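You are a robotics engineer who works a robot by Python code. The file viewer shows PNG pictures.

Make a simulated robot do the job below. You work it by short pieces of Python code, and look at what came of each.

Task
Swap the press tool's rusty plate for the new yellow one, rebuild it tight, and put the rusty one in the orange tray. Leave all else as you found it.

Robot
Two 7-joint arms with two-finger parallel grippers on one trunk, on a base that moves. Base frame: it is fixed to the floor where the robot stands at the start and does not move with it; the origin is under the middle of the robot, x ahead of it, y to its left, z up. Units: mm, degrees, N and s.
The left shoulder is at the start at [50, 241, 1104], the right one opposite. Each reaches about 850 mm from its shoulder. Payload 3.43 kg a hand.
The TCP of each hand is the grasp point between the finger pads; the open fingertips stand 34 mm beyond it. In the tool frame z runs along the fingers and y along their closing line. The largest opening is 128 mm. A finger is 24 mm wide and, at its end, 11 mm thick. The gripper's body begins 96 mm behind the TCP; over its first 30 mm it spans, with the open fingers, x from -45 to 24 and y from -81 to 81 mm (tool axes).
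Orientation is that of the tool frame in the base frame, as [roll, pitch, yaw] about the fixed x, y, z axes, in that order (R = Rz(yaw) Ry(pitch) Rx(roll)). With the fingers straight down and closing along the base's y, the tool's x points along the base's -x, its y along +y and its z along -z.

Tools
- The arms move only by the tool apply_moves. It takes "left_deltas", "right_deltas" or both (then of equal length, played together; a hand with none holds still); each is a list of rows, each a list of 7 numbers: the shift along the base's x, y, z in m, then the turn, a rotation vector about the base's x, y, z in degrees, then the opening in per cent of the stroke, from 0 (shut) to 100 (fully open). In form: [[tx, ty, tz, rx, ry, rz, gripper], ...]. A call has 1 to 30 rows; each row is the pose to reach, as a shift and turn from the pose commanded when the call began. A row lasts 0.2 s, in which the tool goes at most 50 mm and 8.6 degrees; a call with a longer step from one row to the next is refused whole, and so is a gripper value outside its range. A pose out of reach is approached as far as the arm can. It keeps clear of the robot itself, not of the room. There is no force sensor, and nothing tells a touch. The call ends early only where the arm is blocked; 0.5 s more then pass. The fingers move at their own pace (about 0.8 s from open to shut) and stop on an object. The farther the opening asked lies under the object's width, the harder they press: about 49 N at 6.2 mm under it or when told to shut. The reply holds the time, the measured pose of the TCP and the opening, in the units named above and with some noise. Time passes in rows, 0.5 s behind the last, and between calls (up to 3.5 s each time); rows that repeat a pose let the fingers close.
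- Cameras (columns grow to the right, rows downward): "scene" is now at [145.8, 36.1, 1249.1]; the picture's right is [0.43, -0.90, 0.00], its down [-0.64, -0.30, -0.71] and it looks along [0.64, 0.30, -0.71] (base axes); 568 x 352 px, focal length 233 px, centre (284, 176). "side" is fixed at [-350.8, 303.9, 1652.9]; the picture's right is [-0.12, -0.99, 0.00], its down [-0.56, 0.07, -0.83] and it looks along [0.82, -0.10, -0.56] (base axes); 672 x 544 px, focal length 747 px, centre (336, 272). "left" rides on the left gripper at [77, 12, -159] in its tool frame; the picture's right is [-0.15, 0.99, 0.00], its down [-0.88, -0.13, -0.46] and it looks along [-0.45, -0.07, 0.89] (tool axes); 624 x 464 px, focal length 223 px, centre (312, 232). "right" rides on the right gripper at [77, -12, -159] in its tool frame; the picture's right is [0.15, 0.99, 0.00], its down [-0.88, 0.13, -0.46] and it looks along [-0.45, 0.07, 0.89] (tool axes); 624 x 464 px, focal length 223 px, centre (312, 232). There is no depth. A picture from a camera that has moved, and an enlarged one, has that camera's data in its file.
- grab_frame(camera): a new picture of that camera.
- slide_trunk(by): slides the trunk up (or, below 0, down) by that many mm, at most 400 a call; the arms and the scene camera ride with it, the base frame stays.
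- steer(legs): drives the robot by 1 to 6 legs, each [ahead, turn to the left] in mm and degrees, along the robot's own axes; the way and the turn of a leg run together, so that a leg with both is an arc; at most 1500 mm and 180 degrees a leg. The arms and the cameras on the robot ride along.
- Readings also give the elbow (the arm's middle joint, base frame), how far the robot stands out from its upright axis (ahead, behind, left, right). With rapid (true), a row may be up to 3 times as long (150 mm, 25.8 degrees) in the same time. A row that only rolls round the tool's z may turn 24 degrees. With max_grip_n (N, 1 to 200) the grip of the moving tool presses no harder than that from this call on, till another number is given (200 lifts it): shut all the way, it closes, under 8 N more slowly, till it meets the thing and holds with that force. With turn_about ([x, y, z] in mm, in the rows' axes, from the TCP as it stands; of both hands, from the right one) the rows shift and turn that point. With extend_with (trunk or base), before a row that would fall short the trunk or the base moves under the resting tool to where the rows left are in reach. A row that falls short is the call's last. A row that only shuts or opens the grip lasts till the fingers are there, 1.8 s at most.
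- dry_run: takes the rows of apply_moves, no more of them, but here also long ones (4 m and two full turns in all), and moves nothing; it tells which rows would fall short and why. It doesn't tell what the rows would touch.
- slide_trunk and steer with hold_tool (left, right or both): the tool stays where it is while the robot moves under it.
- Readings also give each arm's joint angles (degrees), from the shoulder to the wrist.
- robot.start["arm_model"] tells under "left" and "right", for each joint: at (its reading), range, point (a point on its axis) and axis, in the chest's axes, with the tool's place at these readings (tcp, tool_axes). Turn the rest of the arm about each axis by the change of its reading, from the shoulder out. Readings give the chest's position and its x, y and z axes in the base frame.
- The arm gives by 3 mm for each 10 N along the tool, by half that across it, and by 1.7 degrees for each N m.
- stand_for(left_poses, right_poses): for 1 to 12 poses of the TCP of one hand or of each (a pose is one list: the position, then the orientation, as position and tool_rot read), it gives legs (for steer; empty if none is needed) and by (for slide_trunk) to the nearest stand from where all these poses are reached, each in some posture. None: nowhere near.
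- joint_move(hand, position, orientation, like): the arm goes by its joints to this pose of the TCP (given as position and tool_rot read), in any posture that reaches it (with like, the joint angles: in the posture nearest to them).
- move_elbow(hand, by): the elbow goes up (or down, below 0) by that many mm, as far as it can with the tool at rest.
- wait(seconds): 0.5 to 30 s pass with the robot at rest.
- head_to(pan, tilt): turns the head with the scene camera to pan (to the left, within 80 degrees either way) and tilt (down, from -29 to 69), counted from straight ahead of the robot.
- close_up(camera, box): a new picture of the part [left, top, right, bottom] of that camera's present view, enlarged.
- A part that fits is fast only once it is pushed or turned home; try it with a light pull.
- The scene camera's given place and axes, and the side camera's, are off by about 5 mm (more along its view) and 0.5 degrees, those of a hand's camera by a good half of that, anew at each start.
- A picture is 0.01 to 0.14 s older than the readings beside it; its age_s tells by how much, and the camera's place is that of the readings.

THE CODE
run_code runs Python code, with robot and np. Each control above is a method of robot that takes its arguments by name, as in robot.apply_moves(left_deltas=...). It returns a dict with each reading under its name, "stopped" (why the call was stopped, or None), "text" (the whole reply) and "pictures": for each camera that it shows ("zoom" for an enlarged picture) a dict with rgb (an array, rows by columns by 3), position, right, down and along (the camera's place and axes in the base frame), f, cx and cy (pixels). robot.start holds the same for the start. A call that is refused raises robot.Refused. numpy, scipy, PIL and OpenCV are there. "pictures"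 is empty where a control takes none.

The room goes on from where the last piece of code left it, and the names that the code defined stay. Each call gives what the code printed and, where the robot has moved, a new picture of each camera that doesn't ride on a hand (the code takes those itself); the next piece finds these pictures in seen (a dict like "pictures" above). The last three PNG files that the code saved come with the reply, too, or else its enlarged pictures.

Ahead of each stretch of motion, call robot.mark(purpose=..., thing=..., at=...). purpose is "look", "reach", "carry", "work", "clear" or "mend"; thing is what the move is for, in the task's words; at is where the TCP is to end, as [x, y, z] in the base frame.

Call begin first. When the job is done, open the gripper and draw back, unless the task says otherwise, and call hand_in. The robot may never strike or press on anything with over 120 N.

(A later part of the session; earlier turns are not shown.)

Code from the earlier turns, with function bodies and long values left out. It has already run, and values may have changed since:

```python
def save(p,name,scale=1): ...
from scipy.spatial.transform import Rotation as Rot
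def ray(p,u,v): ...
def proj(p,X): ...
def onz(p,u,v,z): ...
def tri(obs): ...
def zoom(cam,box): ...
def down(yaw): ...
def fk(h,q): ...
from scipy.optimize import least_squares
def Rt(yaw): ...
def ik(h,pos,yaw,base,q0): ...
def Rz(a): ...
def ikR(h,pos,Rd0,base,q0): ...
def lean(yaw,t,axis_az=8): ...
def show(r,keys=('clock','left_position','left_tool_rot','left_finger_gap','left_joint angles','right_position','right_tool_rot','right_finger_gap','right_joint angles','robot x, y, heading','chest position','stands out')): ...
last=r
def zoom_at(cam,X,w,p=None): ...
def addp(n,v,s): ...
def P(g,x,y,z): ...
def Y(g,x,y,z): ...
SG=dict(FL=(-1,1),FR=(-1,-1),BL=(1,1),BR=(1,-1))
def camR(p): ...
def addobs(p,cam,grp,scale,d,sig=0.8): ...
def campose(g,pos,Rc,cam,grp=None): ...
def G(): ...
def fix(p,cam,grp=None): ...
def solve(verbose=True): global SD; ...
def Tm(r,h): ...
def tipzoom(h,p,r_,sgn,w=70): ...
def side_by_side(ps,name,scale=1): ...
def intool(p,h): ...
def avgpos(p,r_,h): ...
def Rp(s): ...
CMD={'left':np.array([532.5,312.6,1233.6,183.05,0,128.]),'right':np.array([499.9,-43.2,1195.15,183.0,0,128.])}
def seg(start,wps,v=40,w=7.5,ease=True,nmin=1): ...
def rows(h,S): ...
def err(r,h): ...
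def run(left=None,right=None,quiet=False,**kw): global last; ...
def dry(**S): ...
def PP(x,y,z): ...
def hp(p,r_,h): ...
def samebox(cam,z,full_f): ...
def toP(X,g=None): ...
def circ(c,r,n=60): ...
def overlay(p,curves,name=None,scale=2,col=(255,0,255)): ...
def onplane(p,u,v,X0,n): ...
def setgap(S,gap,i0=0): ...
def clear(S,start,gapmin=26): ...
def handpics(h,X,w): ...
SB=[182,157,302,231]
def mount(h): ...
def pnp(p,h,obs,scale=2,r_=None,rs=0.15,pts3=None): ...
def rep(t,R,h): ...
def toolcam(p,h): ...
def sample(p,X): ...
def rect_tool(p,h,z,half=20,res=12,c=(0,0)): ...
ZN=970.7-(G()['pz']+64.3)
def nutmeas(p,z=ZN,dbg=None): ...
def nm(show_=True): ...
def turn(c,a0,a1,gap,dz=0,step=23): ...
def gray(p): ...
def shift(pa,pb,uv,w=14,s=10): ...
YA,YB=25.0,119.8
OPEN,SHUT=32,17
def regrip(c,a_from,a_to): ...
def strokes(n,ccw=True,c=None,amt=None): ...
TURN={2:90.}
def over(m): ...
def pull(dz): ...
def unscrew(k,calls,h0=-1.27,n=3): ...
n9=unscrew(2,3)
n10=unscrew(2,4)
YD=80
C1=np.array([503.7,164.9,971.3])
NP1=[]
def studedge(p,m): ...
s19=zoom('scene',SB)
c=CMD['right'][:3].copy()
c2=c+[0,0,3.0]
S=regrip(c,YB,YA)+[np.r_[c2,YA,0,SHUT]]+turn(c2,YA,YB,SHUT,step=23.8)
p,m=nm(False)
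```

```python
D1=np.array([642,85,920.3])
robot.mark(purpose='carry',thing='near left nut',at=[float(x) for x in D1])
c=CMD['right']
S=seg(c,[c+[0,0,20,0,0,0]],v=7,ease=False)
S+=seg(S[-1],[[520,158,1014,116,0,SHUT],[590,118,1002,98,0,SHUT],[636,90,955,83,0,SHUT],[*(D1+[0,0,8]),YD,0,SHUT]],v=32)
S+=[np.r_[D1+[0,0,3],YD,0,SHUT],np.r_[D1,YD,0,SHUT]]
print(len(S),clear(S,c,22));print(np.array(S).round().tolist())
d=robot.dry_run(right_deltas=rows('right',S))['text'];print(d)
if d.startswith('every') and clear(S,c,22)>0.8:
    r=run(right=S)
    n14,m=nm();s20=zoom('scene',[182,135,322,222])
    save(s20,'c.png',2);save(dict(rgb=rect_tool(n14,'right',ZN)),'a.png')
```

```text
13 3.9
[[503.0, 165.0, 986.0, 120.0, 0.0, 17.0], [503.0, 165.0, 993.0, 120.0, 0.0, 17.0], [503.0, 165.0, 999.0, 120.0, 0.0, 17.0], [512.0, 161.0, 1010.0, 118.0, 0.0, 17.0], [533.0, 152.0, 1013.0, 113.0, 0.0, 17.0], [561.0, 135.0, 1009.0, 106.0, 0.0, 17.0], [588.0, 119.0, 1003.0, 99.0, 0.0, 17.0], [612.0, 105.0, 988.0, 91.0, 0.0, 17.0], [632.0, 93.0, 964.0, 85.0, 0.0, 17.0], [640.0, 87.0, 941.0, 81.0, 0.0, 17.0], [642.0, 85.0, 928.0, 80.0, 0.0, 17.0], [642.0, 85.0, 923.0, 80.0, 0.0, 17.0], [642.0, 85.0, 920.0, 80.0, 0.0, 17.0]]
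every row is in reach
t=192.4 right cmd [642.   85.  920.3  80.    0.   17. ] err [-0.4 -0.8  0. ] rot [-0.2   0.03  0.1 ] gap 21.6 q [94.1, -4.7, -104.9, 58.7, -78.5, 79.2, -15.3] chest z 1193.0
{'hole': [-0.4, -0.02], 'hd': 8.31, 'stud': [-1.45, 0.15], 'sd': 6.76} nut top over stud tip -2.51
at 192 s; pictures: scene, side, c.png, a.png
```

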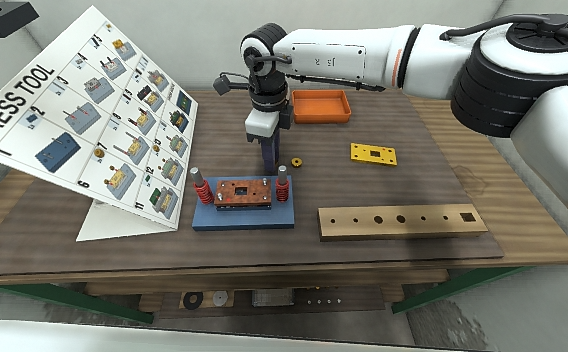

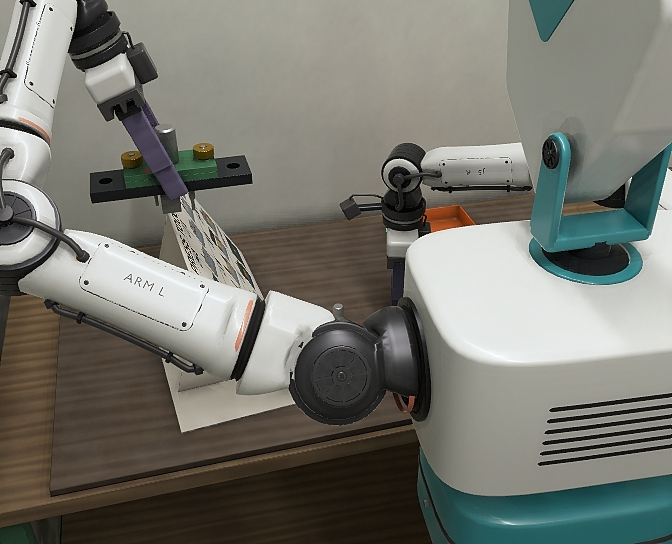

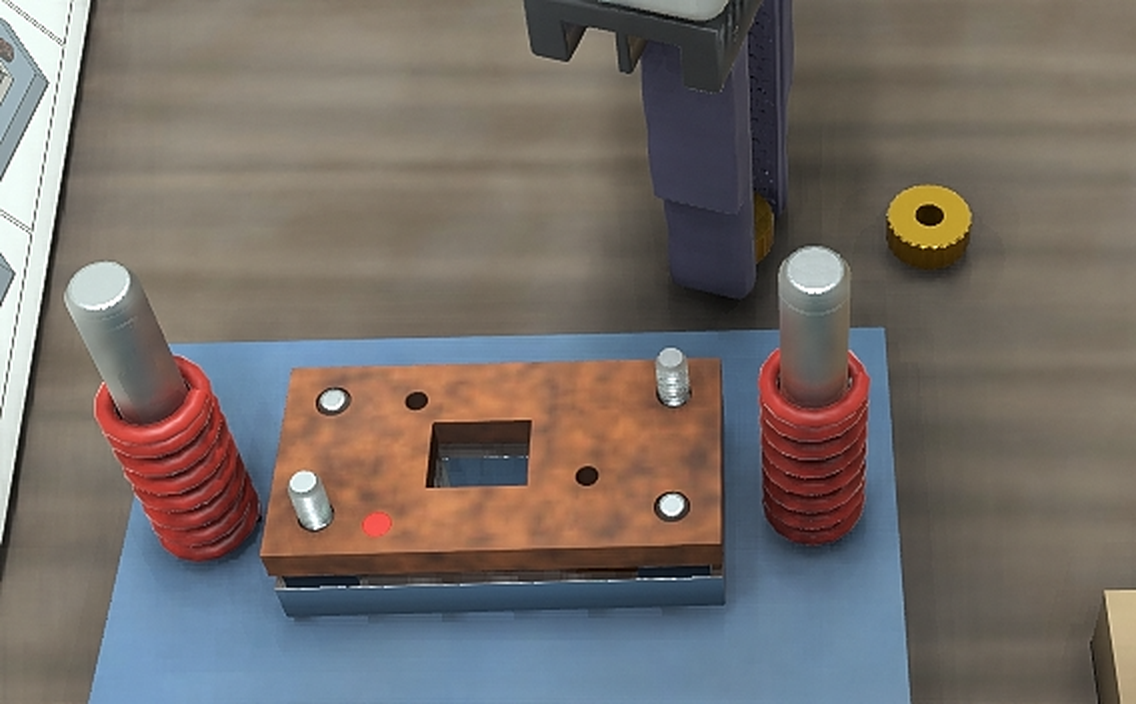

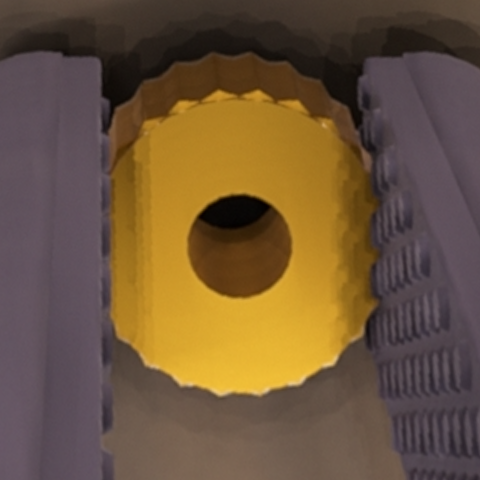

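```python
robot.mark(purpose='clear',thing='near left nut',at=[642,85,950])
r=run(right=[np.r_[D1,YD,0,36]],quiet=True)
n15,m=nm()
GP=PP(0,0,77.0)+[0.8,-0.3,0.6];print(GP)
robot.mark(purpose='reach',thing='rusty plate',at=[float(x) for x in GP])
c=CMD['right']
S=seg(c,[[641,86,945,81,0,36],[600,104,1000,89,0,36],[545,121,1008,96,0,36],[*(GP+[0,0,26]),98.3,0,36]],v=32)
setgap(S,72,2)
print(len(S),clear(S,c,22));print(np.array(S).round().tolist())
d=robot.dry_run(right_deltas=rows('right',S))['text'];print(d)
if d.startswith('every') and clear(S,c,22)>1:
    r=run(right=S)
    pr7,r7=handpics('right',PP(0,5,55),260)
    s21=zoom('scene',[182,135,322,222])
    save(r7,'b.png',2);save(s21,'c.png',2)
```

```text
{'hole': [-0.07, 0.08], 'hd': 8.22, 'stud': [-1.2, 0.26], 'sd': 6.58} nut top over stud tip -2.67
[526.05 124.68 960.32]
8 35.8
[[642.0, 85.0, 932.0, 80.0, 0.0, 36.0], [639.0, 87.0, 955.0, 82.0, 0.0, 36.0], [624.0, 94.0, 981.0, 85.0, 0.0, 72.0], [603.0, 103.0, 999.0, 88.0, 0.0, 72.0], [578.0, 112.0, 1005.0, 92.0, 0.0, 72.0], [550.0, 120.0, 1008.0, 95.0, 0.0, 72.0], [533.0, 124.0, 998.0, 98.0, 0.0, 72.0], [526.0, 125.0, 986.0, 98.0, 0.0, 72.0]]
every row is in reach
t=195.1 right cmd [526.05 124.68 986.32  98.3    0.    72.  ] err [-0.95 -0.78  0.38] rot [-0.27 -0.24 -0.1 ] gap 71.8 q [103.1, -5.3, -99.5, 81.0, -75.6, 81.9, -11.1] chest z 1194.2
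at 195 s; pictures: scene, side, b.png, c.png
```

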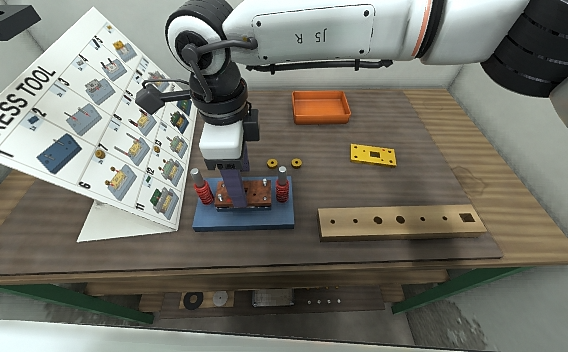

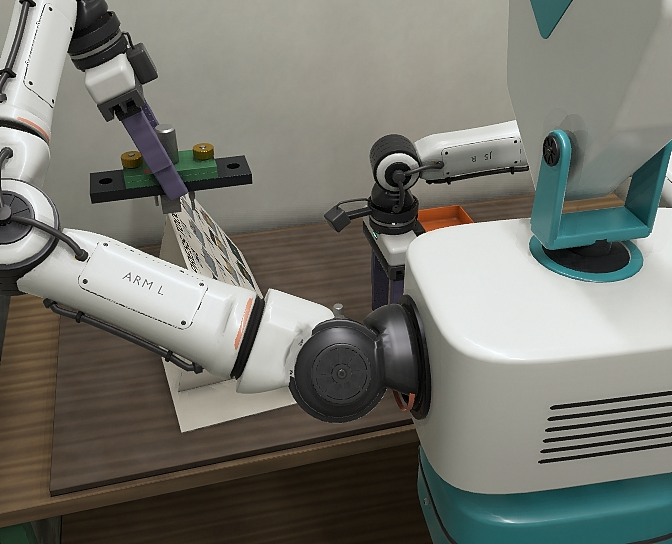

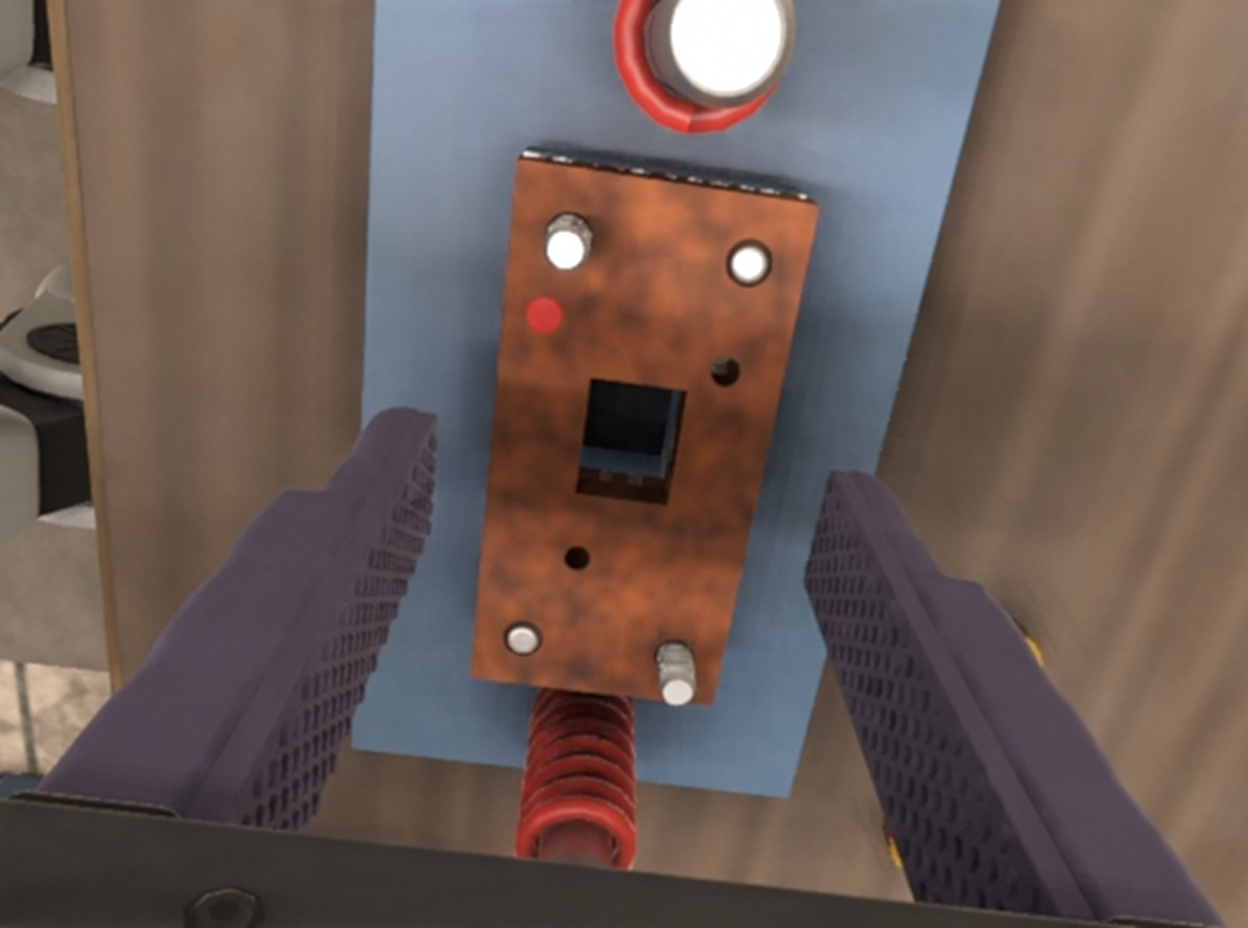

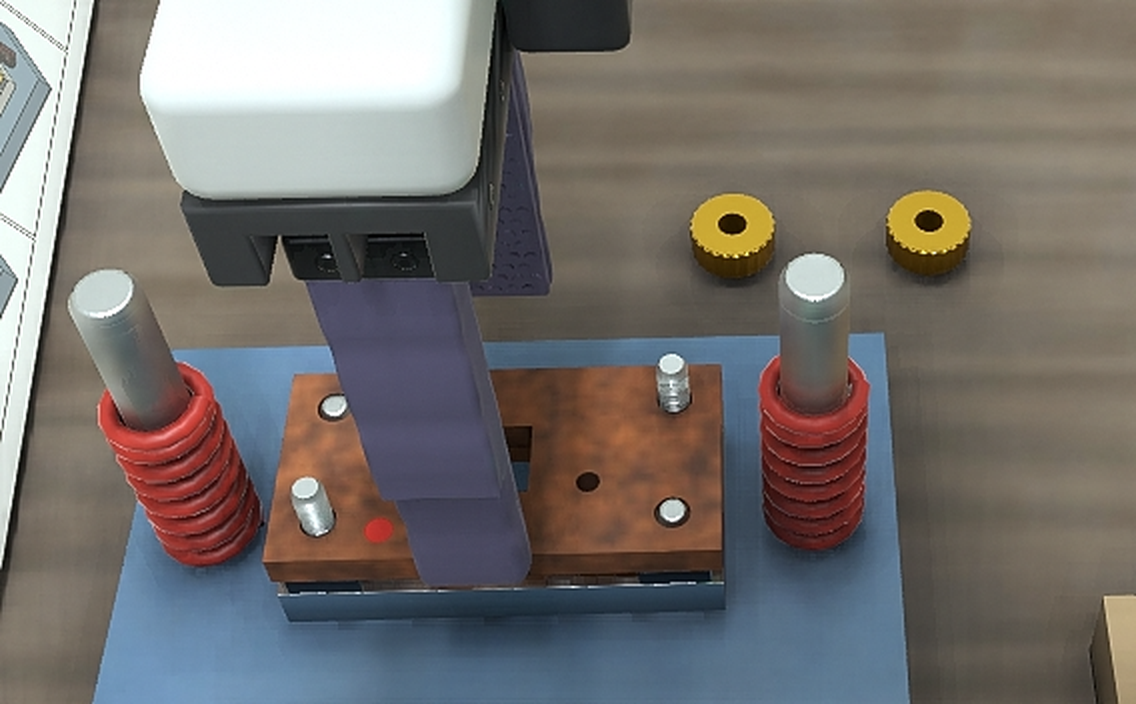

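```python
o7={'low stud':(567,249),'low stud2':(678,691),'dowel':(522,638),'dowel2':(749,263),'rust BR top':(713,705),'rust FR top':(472,676),'rust FL top':(518,159),'rust BL top':(819,205),'base BR top':(788,798),'base FR top':(353,749)}
addobs(r7,'right','r4',2,o7,1.0)
solve()
t,R,e=pnp(r7,'right',o7);rep(t,R,'right');print(e,toP(t))
GP=PP(0,0,77.0)-0.5*((t-CMD['right'][:3])+np.array([-0.7,0.1,-0.5]));print(GP)
S=seg(CMD['right'],[[*GP,98.3,0,72]],v=14)+[np.r_[GP,98.3,0,45]]
r=run(right=S)
PB=[182,90,442,283]
pr8=robot.grab_frame(camera='right')['pictures']['right'];r8=hp(zoom('right',PB),last,'right')
s22=zoom('scene',[182,135,322,222])
save(r8,'b.png',2);save(s22,'c.png',2)
```

```text
rms 0.5545095210314978 n 251
scene_t0=-3.94±0.59; scene_r0=-0.24±0.08; scene_t1=5.03±0.83; scene_r1=0.20±0.07; scene_t2=1.11±0.91; scene_r2=-0.48±0.06; side_t0=-3.73±1.78; side_r0=0.08±0.09; side_t1=0.61±1.87; side_r1=-0.06±0.09; side_t2=-4.15±1.90; side_r2=0.01±0.06; left_t0=-0.04±0.38; left_r0=-0.08±0.07; left_t1=1.44±0.49; left_r1=0.16±0.06; left_t2=-1.43±0.87; left_r2=0.13±0.06; right_t0=-0.57±0.37; right_r0=-0.01±0.08; right_t1=2.14±0.48; right_r1=0.02±0.07; right_t2=3.95±0.86; right_r2=0.09±0.06; px=525.28±0.24; py=124.97±0.26; pz=882.77±0.87; pyaw=8.31±0.06; bw=59.83±0.11; bl=99.83±0.15; bh=21.65±0.21; dw=27.74±0.07; dl=54.79±0.09; dh=35.37±0.28; rb=41.62±0.25; rt=51.17±0.25; kw=27.80±0.09; kl=96.79±0.15; kb=81.81±0.29; kt=95.26±0.26; gt=111.29±0.29; sh=156.32±0.37; pil=77.95±0.13; pilh=120.46±0.30; sx=17.02±0.09; sy=42.97±0.09; ust=126.40±0.31; lst=66.41±0.31; dow=52.42±0.29; yx=701.72±0.58; yy=-165.64±0.55; yyaw=176.10±0.12; usy=42.95±0.10; fx=11.70±0.10; fo=1.04±0.27; fz=33.71±0.57
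seen TCP [525.11 124.69 986.96] minus cmd [-0.93  0.    0.64] rot [-0.18 -0.27 -0.13]
0.3332348290636692 [ -0.2   -0.25 104.19]
[526.09 124.91 959.7 ]
t=196.9 right cmd [526.09 124.91 959.7   98.3    0.    45.  ] err [ 0.61  0.09 -1.8 ] rot [ 0.11 -0.08 -0.1 ] gap 55.8 q [100.4, -5.3, -101.5, 81.4, -77.7, 79.2, -10.7] chest z 1194.2
at 197 s; pictures: scene, side, b.png, c.png
```

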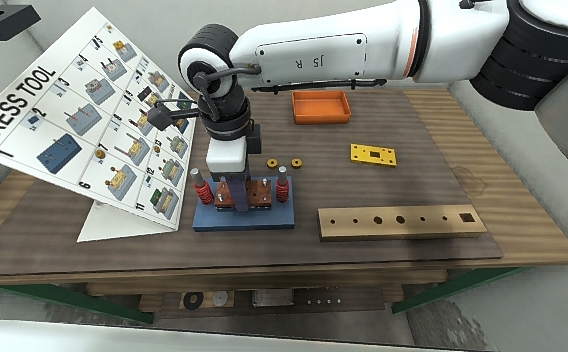

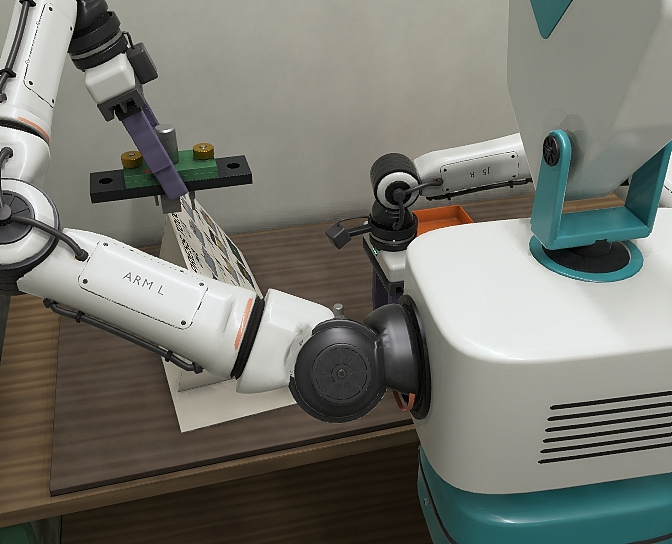

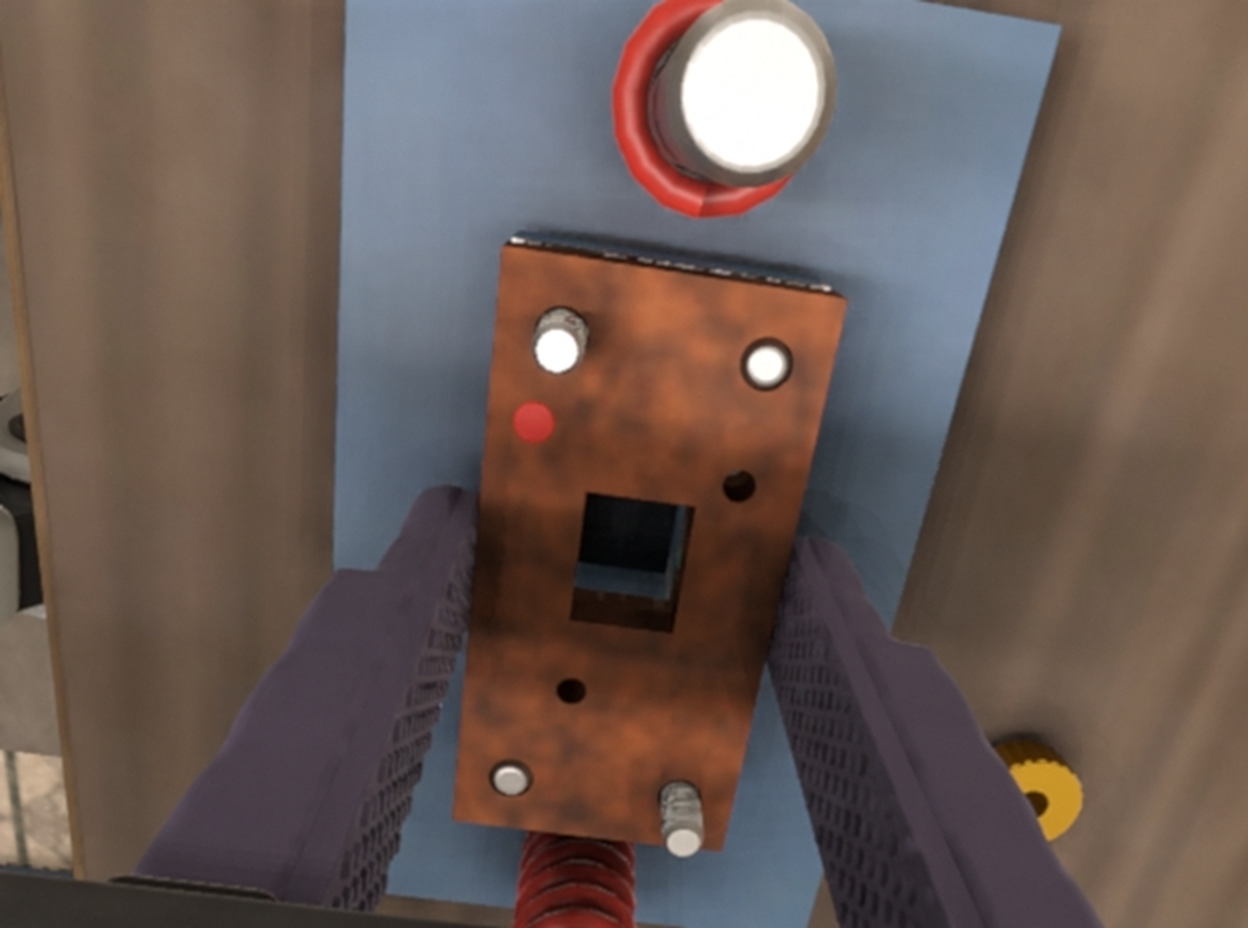

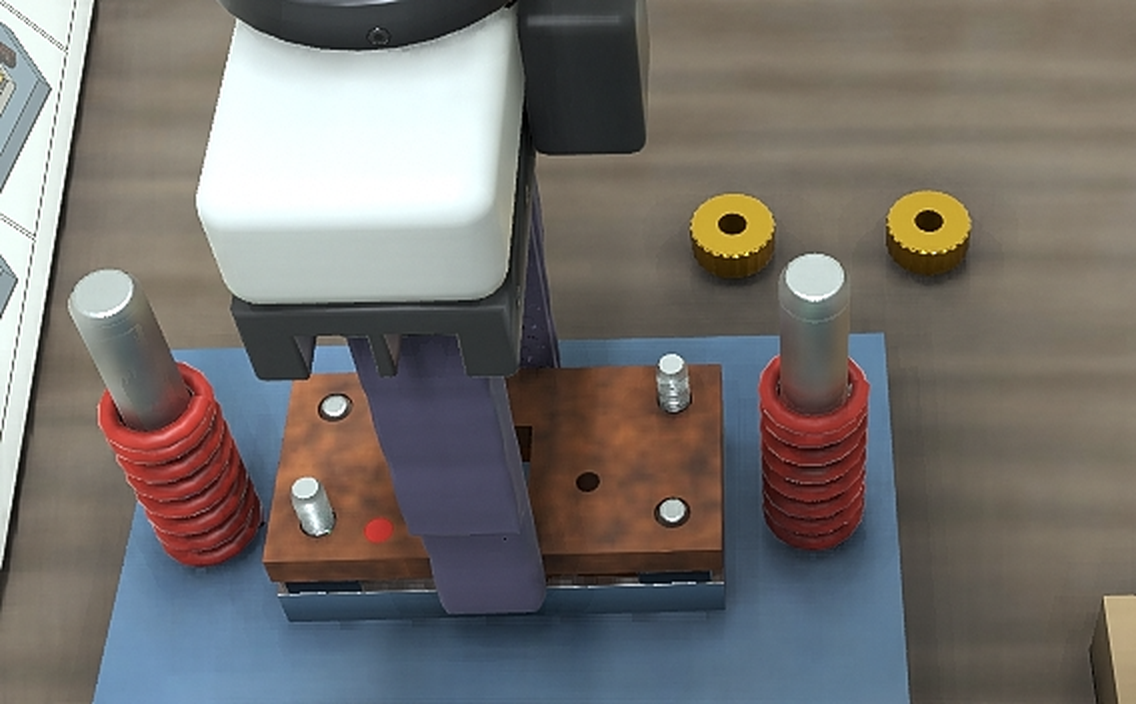

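```python
o8={'low stud':(557,352),'low stud2':(683,842),'dowel':(511,778),'dowel2':(767,366),'rust BR top':(722,851),'rust FR top':(453,820),'rust FL top':(503,247),'rust BL top':(847,299),'base BL top':(1061,24),'Lpillar top':(752,94)}
t8,R8,e=pnp(r8,'right',o8);rep(t8,R8,'right');print(e,toP(t8))
GRIPP=CMD['right'].copy()
RD=np.array([715,-32,0.])
robot.mark(purpose='carry',thing='rusty plate',at=[715,-32,918])
S=[GRIPP+[0,0,dz,0,0,0] for dz in (1.5,4,7,10,14,18)]
r=run(right=S)
r9=hp(zoom('right',PB),last,'right')
s23=zoom('scene',[182,135,322,222])
save(r9,'b.png',2);save(s23,'c.png',2)
```

```text
seen TCP [525.36 124.78 959.05] minus cmd [-0.73 -0.13 -0.65] rot [ 0.06 -0.09 -0.13]
0.41320076309380993 [ 0.06 -0.19 76.28]
t=198.4 right cmd [526.09 124.91 977.7   98.3    0.    45.  ] err [-0.29  0.69 -1.3 ] rot [ 0.1   0.01 -0.1 ] gap 55.8 q [102.0, -5.0, -100.0, 81.4, -76.4, 80.9, -10.9] chest z 1194.2
at 198 s; pictures: scene, side, b.png, c.png
```

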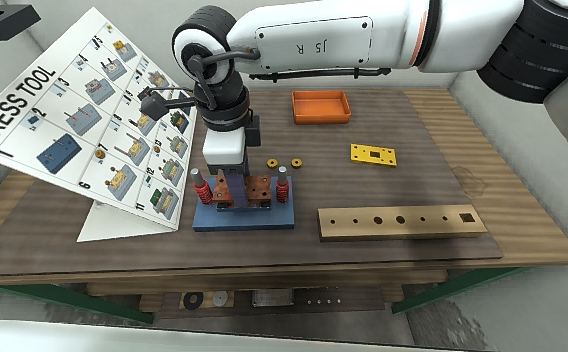

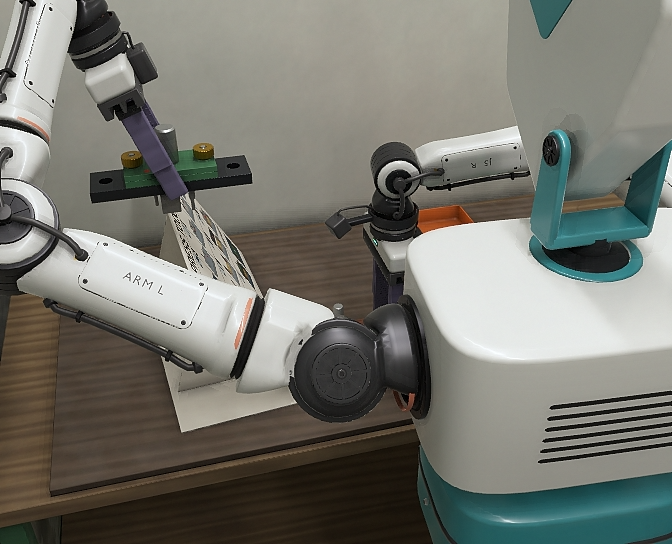

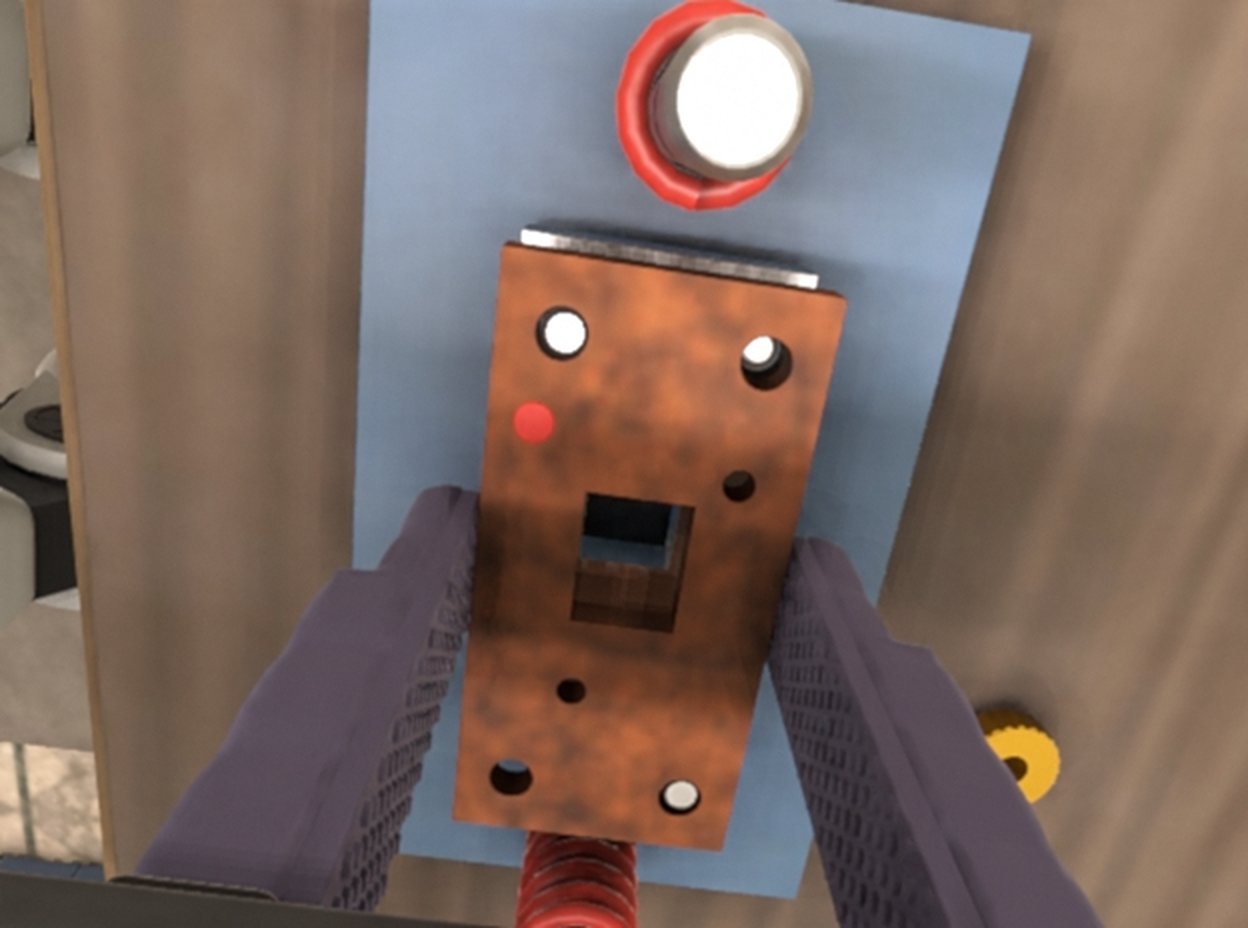

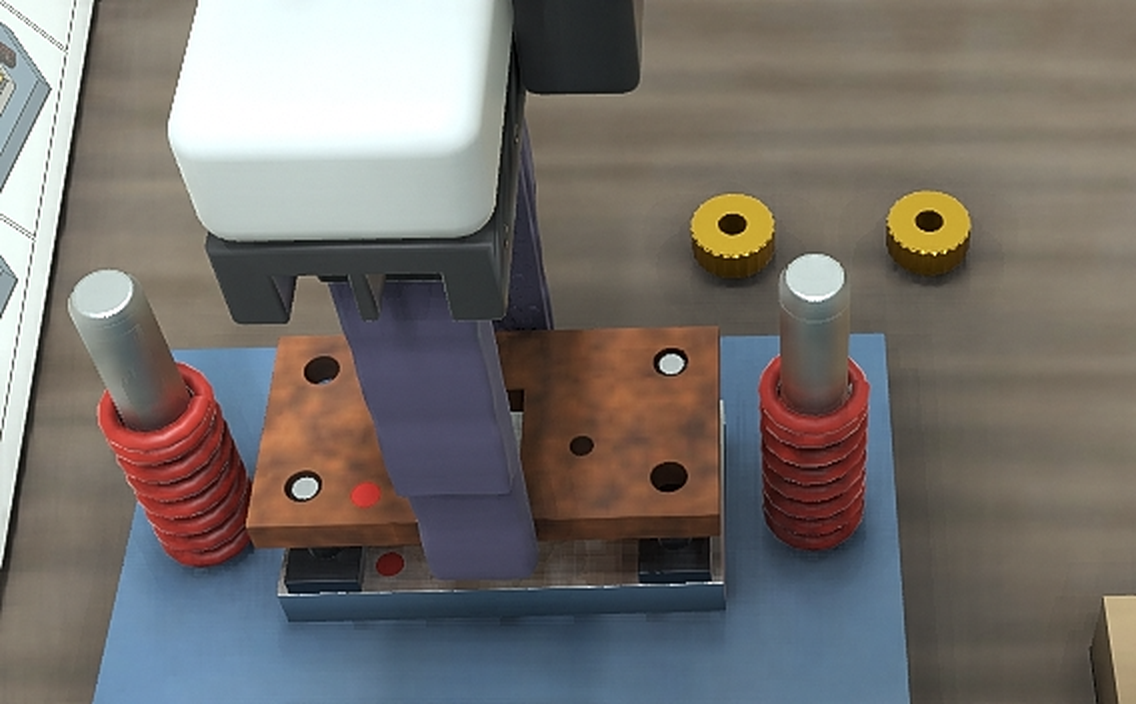

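```python
RD=np.array([700,-50,917.9]);RYAW=10
robot.mark(purpose='carry',thing='rusty plate',at=[float(x) for x in RD])
c=CMD['right'];ex=Rz(8.31)@[1,0,0]
up=GRIPP[:3]+[0,0,42]
S=[np.r_[GRIPP[:3]+[0,0,dz],98.3,0,45] for dz in (24,32)]
S+=seg(S[-1],[[*(up+ex*8),98.3,0,45],[*(up+ex*60+[0,0,6]),98.3,0,45],[640,90,1002,72,0,45],[685,-10,975,28,0,45],[699,-47,942,12,0,45],[*(RD+[0,0,7]),RYAW,0,45]],v=32,w=8.2)
S+=[np.r_[RD+[0,0,2.5],RYAW,0,45],np.r_[RD,RYAW,0,45]]
def plateclear(S,start):
    best=1e9;S=[start]+list(S)
    for a,b in zip(S[:-1],S[1:]):
        for t in np.linspace(0,1,6):
            s=a+(b-a)*t;R=Rp(s)
            if s[2]-35>1004: continue
            for sg in (1,-1):
                X=R.T@(PP(0,78*sg,0)-s[:3]);rad=12.5 if s[2]-35<966 else 8
                best=min(best,np.hypot(max(abs(X[0])-55,0),max(abs(X[1])-28,0))-rad)
    return round(best,1)
print(len(S),clear(S,c,56),plateclear(S,c));print(np.array(S).round().tolist())
d=robot.dry_run(right_deltas=rows('right',S))['text'];print(d)
if d.startswith('every') and plateclear(S,c)>5:
    r=run(right=S)
    r10=hp(zoom('right',PB),last,'right')
    s24=zoom('scene',SB)
    save(r10,'b.png',1.5);save(s24,'c.png',2.4)
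```

```text
22 57.1 10.3
[[526.0, 125.0, 984.0, 98.0, 0.0, 45.0], [526.0, 125.0, 992.0, 98.0, 0.0, 45.0], [532.0, 126.0, 1001.0, 98.0, 0.0, 45.0], [552.0, 129.0, 1005.0, 98.0, 0.0, 45.0], [579.0, 133.0, 1008.0, 98.0, 0.0, 45.0], [597.0, 131.0, 1007.0, 97.0, 0.0, 45.0], [613.0, 122.0, 1006.0, 91.0, 0.0, 45.0], [626.0, 109.0, 1005.0, 83.0, 0.0, 45.0], [637.0, 95.0, 1003.0, 74.0, 0.0, 45.0], [646.0, 82.0, 1001.0, 68.0, 0.0, 45.0], [654.0, 68.0, 998.0, 61.0, 0.0, 45.0], [660.0, 53.0, 995.0, 55.0, 0.0, 45.0], [667.0, 38.0, 991.0, 48.0, 0.0, 45.0], [673.0, 22.0, 987.0, 42.0, 0.0, 45.0], [678.0, 7.0, 982.0, 35.0, 0.0, 45.0], [684.0, -8.0, 976.0, 29.0, 0.0, 45.0], [691.0, -25.0, 967.0, 22.0, 0.0, 45.0], [697.0, -41.0, 952.0, 15.0, 0.0, 45.0], [700.0, -49.0, 936.0, 11.0, 0.0, 45.0], [700.0, -50.0, 925.0, 10.0, 0.0, 45.0], [700.0, -50.0, 920.0, 10.0, 0.0, 45.0], [700.0, -50.0, 918.0, 10.0, 0.0, 45.0]]
every row is in reach
t=203.1 right cmd [700.  -50.  917.9  10.    0.   45. ] err [-0.9  0.6 -0.3] rot [-0.33  0.14  0.1 ] gap 55.8 q [96.6, 12.0, -110.6, 63.0, -75.2, 76.3, 40.9] chest z 1193.3
at 203 s; pictures: scene, side, b.png, c.png
```

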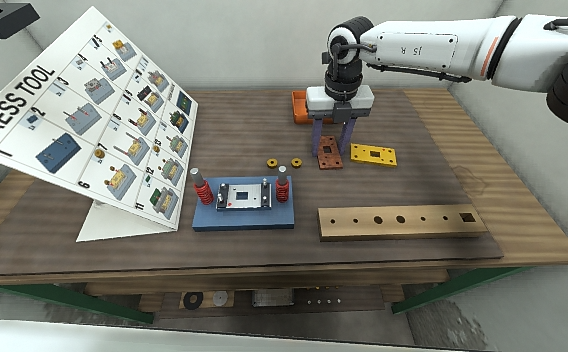

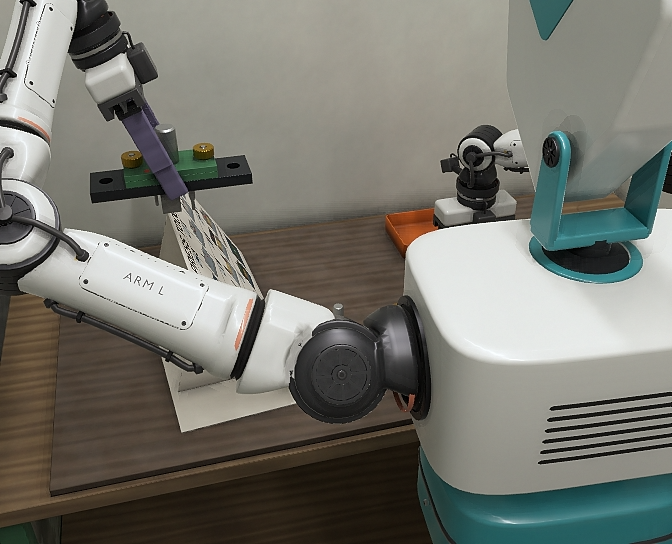

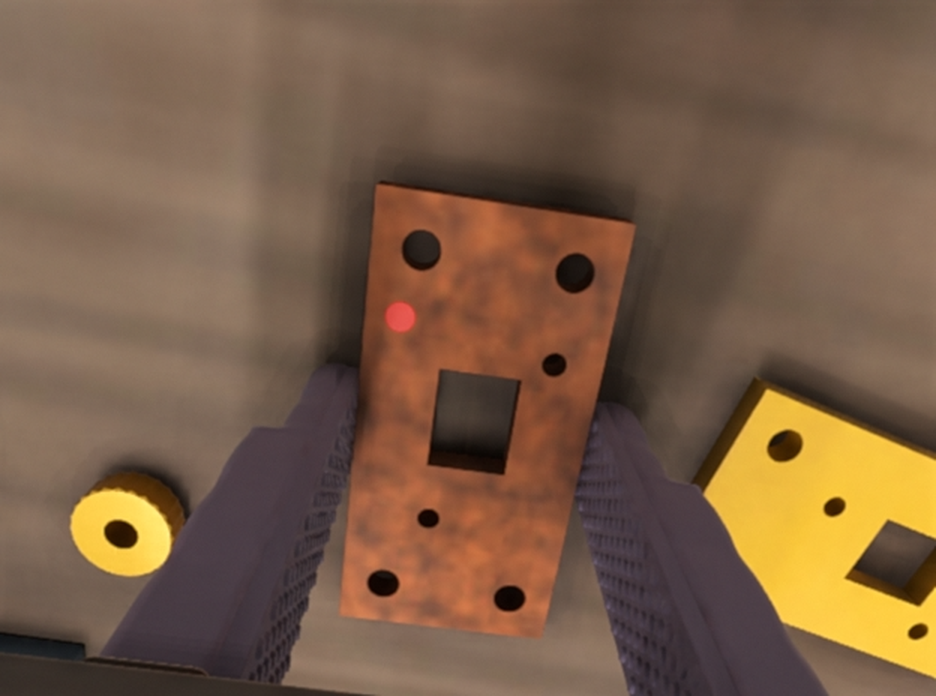

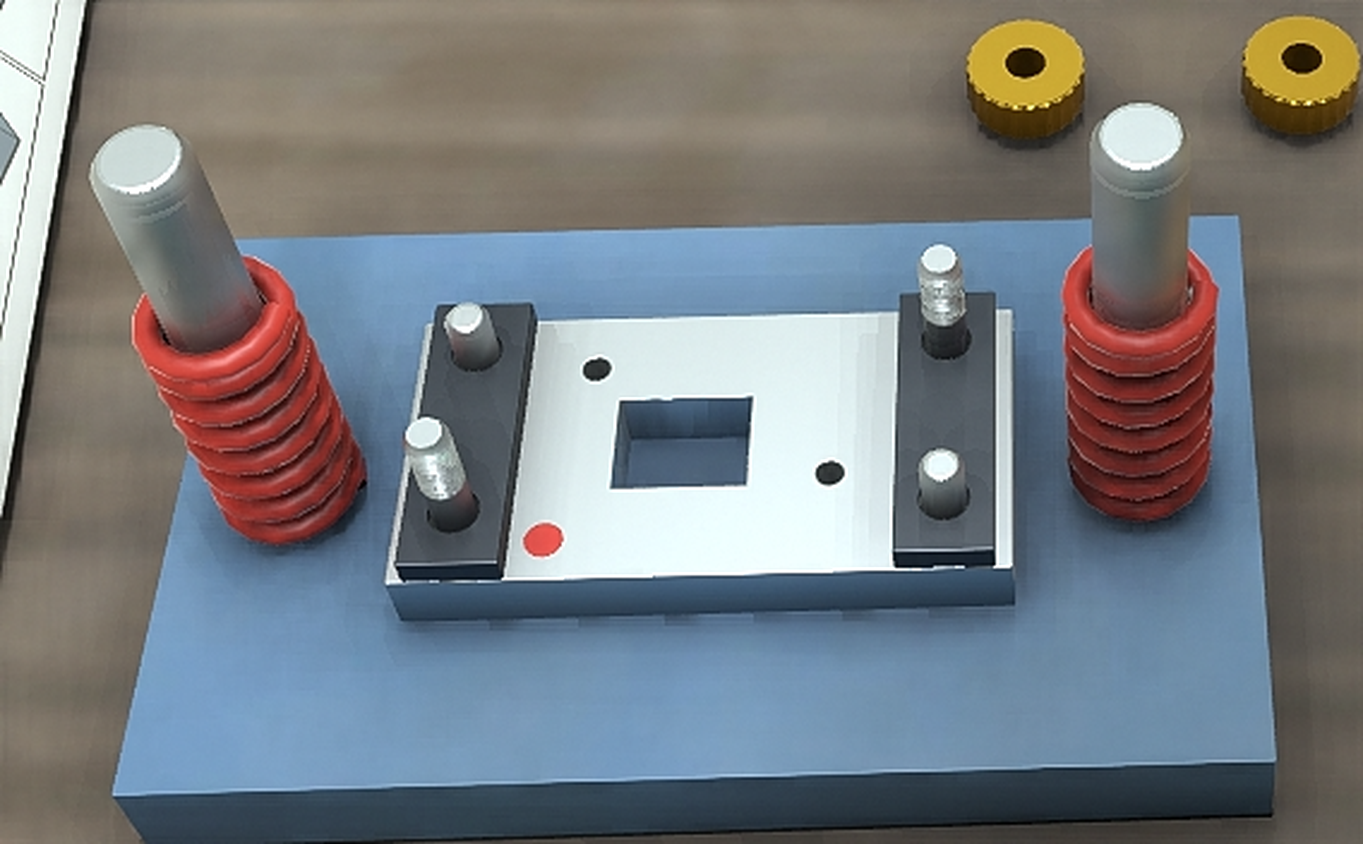

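```python
robot.mark(purpose='clear',thing='rusty plate',at=[700,-55,945])
r=run(right=[np.r_[RD,RYAW,0,72]],quiet=True)
r11=hp(zoom('right',PB),last,'right')
g=G();GY=np.array([g['yx']+0.7,g['yy'],918.3]);YY=g['yyaw']+90-360
robot.mark(purpose='reach',thing='new yellow plate',at=[float(x) for x in GY])
c=CMD['right']
S=seg(c,[[700,-52,940,8,0,72],[701,-105,958,-42,0,72],[*(GY+[0,0,24]),YY,0,72]],v=24,w=8.3)
print(len(S));print(np.array(S).round().tolist())
d=robot.dry_run(right_deltas=rows('right',S))['text'];print(d)
if d.startswith('every'):
    r=run(right=S)
    r12=hp(zoom('right',[182,70,442,263]),last,'right')
    s25=zoom_at('scene',[700,-110,890],130)
    save(r12,'b.png',2);save(s25,'c.png',2)
```

```text
18
[[700.0, -51.0, 927.0, 9.0, 0.0, 72.0], [700.0, -52.0, 940.0, 8.0, 0.0, 72.0], [700.0, -56.0, 945.0, 4.0, 0.0, 72.0], [700.0, -62.0, 949.0, -1.0, 0.0, 72.0], [700.0, -69.0, 952.0, -8.0, 0.0, 72.0], [700.0, -77.0, 955.0, -16.0, 0.0, 72.0], [701.0, -85.0, 956.0, -24.0, 0.0, 72.0], [701.0, -94.0, 957.0, -32.0, 0.0, 72.0], [701.0, -102.0, 958.0, -39.0, 0.0, 72.0], [701.0, -109.0, 958.0, -46.0, 0.0, 72.0], [701.0, -117.0, 957.0, -52.0, 0.0, 72.0], [701.0, -124.0, 956.0, -59.0, 0.0, 72.0], [702.0, -132.0, 955.0, -66.0, 0.0, 72.0], [702.0, -140.0, 953.0, -72.0, 0.0, 72.0], [702.0, -148.0, 950.0, -79.0, 0.0, 72.0], [702.0, -156.0, 947.0, -86.0, 0.0, 72.0], [702.0, -162.0, 944.0, -91.0, 0.0, 72.0], [702.0, -166.0, 942.0, -94.0, 0.0, 72.0]]
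every row is in reach
t=208.0 right cmd [ 702.42 -165.64  942.3   -93.9     0.     72.  ] err [-0.82  0.04 -0.6 ] rot [0.01 0.2  0.  ] gap 71.6 q [105.3, 27.3, -119.6, 73.1, -69.5, 73.3, 136.0] chest z 1192.8
at 208 s; pictures: scene, side, b.png, c.png
```

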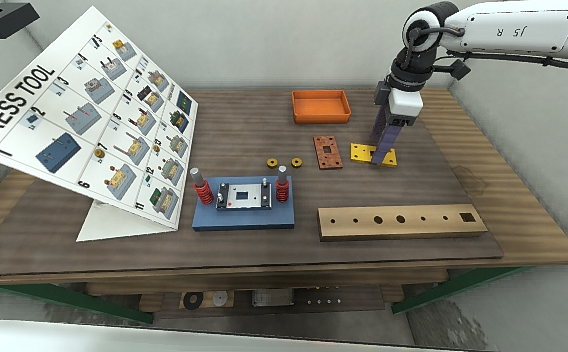

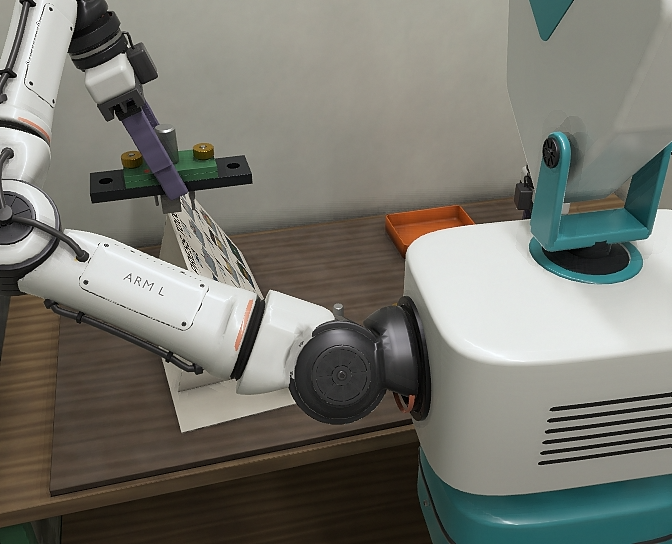

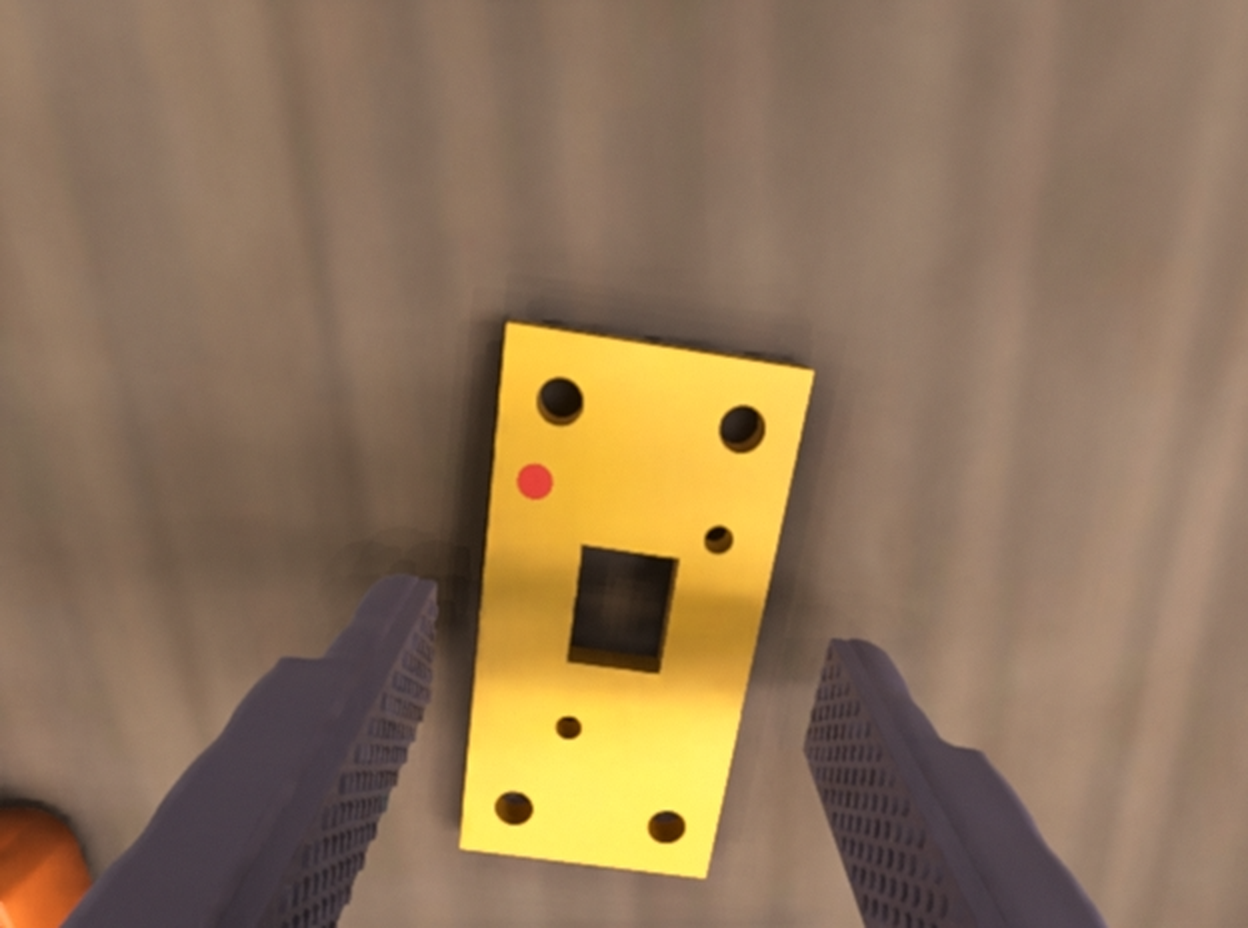

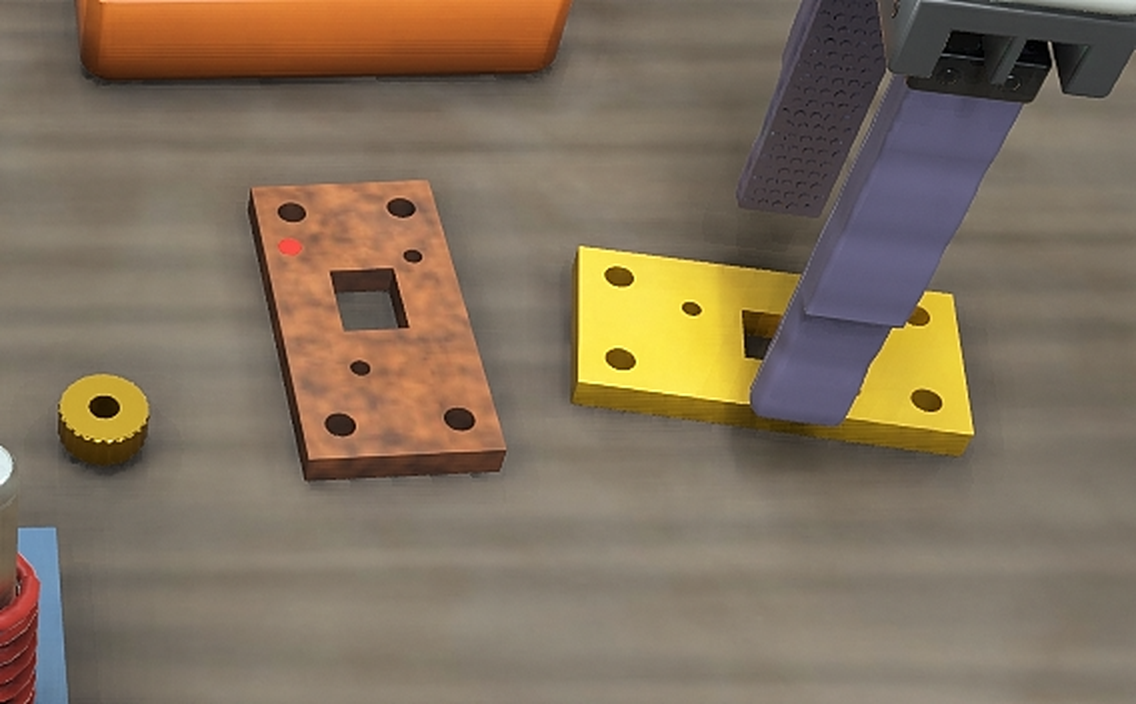

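```python
def platefit(p,obs,scale=2,tilt=0.3):
    """pose of a plate's top face in the tool frame: x,y,z, and turns"""
    g=G();q=toolcam(p,'right')
    M={}
    for k,(a_,b_) in SG.items():
        M[k]=np.array([b_*g['dl'],a_*g['dw'],0]);M[k+'h']=np.array([b_*g['sy'],a_*g['sx'],0])
    Xs=np.array([M[k] for k in obs]);uv=np.array(list(obs.values()))/scale
    def f(x):
        X=Xs@Rot.from_rotvec(np.radians(x[3:])).as_matrix().T+x[:3]
        return np.r_[(proj(q,X)-uv).ravel()/0.4,x[3:5]/tilt]
    s=least_squares(f,np.array([0,0,30.,0,0,0]));return s.x,np.sqrt(np.mean(s.fun[:-2]**2))*.4
orust={'FL':(503,247),'BL':(847,299),'BR':(722,851),'FR':(453,820),'FLh':(562,333),'BLh':(766,364),'FRh':(511,777),'BRh':(680,797)}
print('rusty in hand',platefit(r9,orust))
oy={'FL':(507,322),'BL':(814,370),'BR':(706,878),'FR':(460,849),'FLh':(560,401),'BLh':(742,428),'FRh':(514,808),'BRh':(666,827)}
x,e=platefit(r12,oy);print(x,e)
R=Rp(CMD['right']);xr=platefit(r9,orust)[0]
tgt=CMD['right'][:3]+R@(x[:3]-xr[:3]);print(tgt,x[5]-xr[5])
```

```text
rusty in hand (array([ 0.23, -0.08, 25.01,  0.11, -0.09, -0.09]), np.float64(0.17888871140952556))
[ 1.19 -1.9  49.44  0.16  0.07 -0.  ] 0.26021789465800405
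[ 704.18 -166.72  917.87] 0.08491538063073761
at 208 s; pictures: none, as the robot has not moved
```

```python
GY=np.array([704.1,-166.7,918.2])
S=seg(CMD['right'],[[*GY,YY,0,72]],v=13)+[np.r_[GY,YY,0,45]]
r=run(right=S)
r13=hp(zoom('right',PB),last,'right')
save(r13,'b.png',2)
save(dict(rgb=((r13['rgb'].astype(float)+r9['rgb'])/2).astype(np.uint8)),'a.png',1.5)
```

```text
t=209.7 right cmd [ 704.1 -166.7  918.2  -93.9    0.    45. ] err [-1.1 -0.3 -0.3] rot [-0.09  0.11  0.1 ] gap 55.6 q [102.8, 27.0, -120.3, 72.6, -70.9, 70.8, 136.1] chest z 1192.8
at 210 s; pictures: scene, side, b.png, a.png
```

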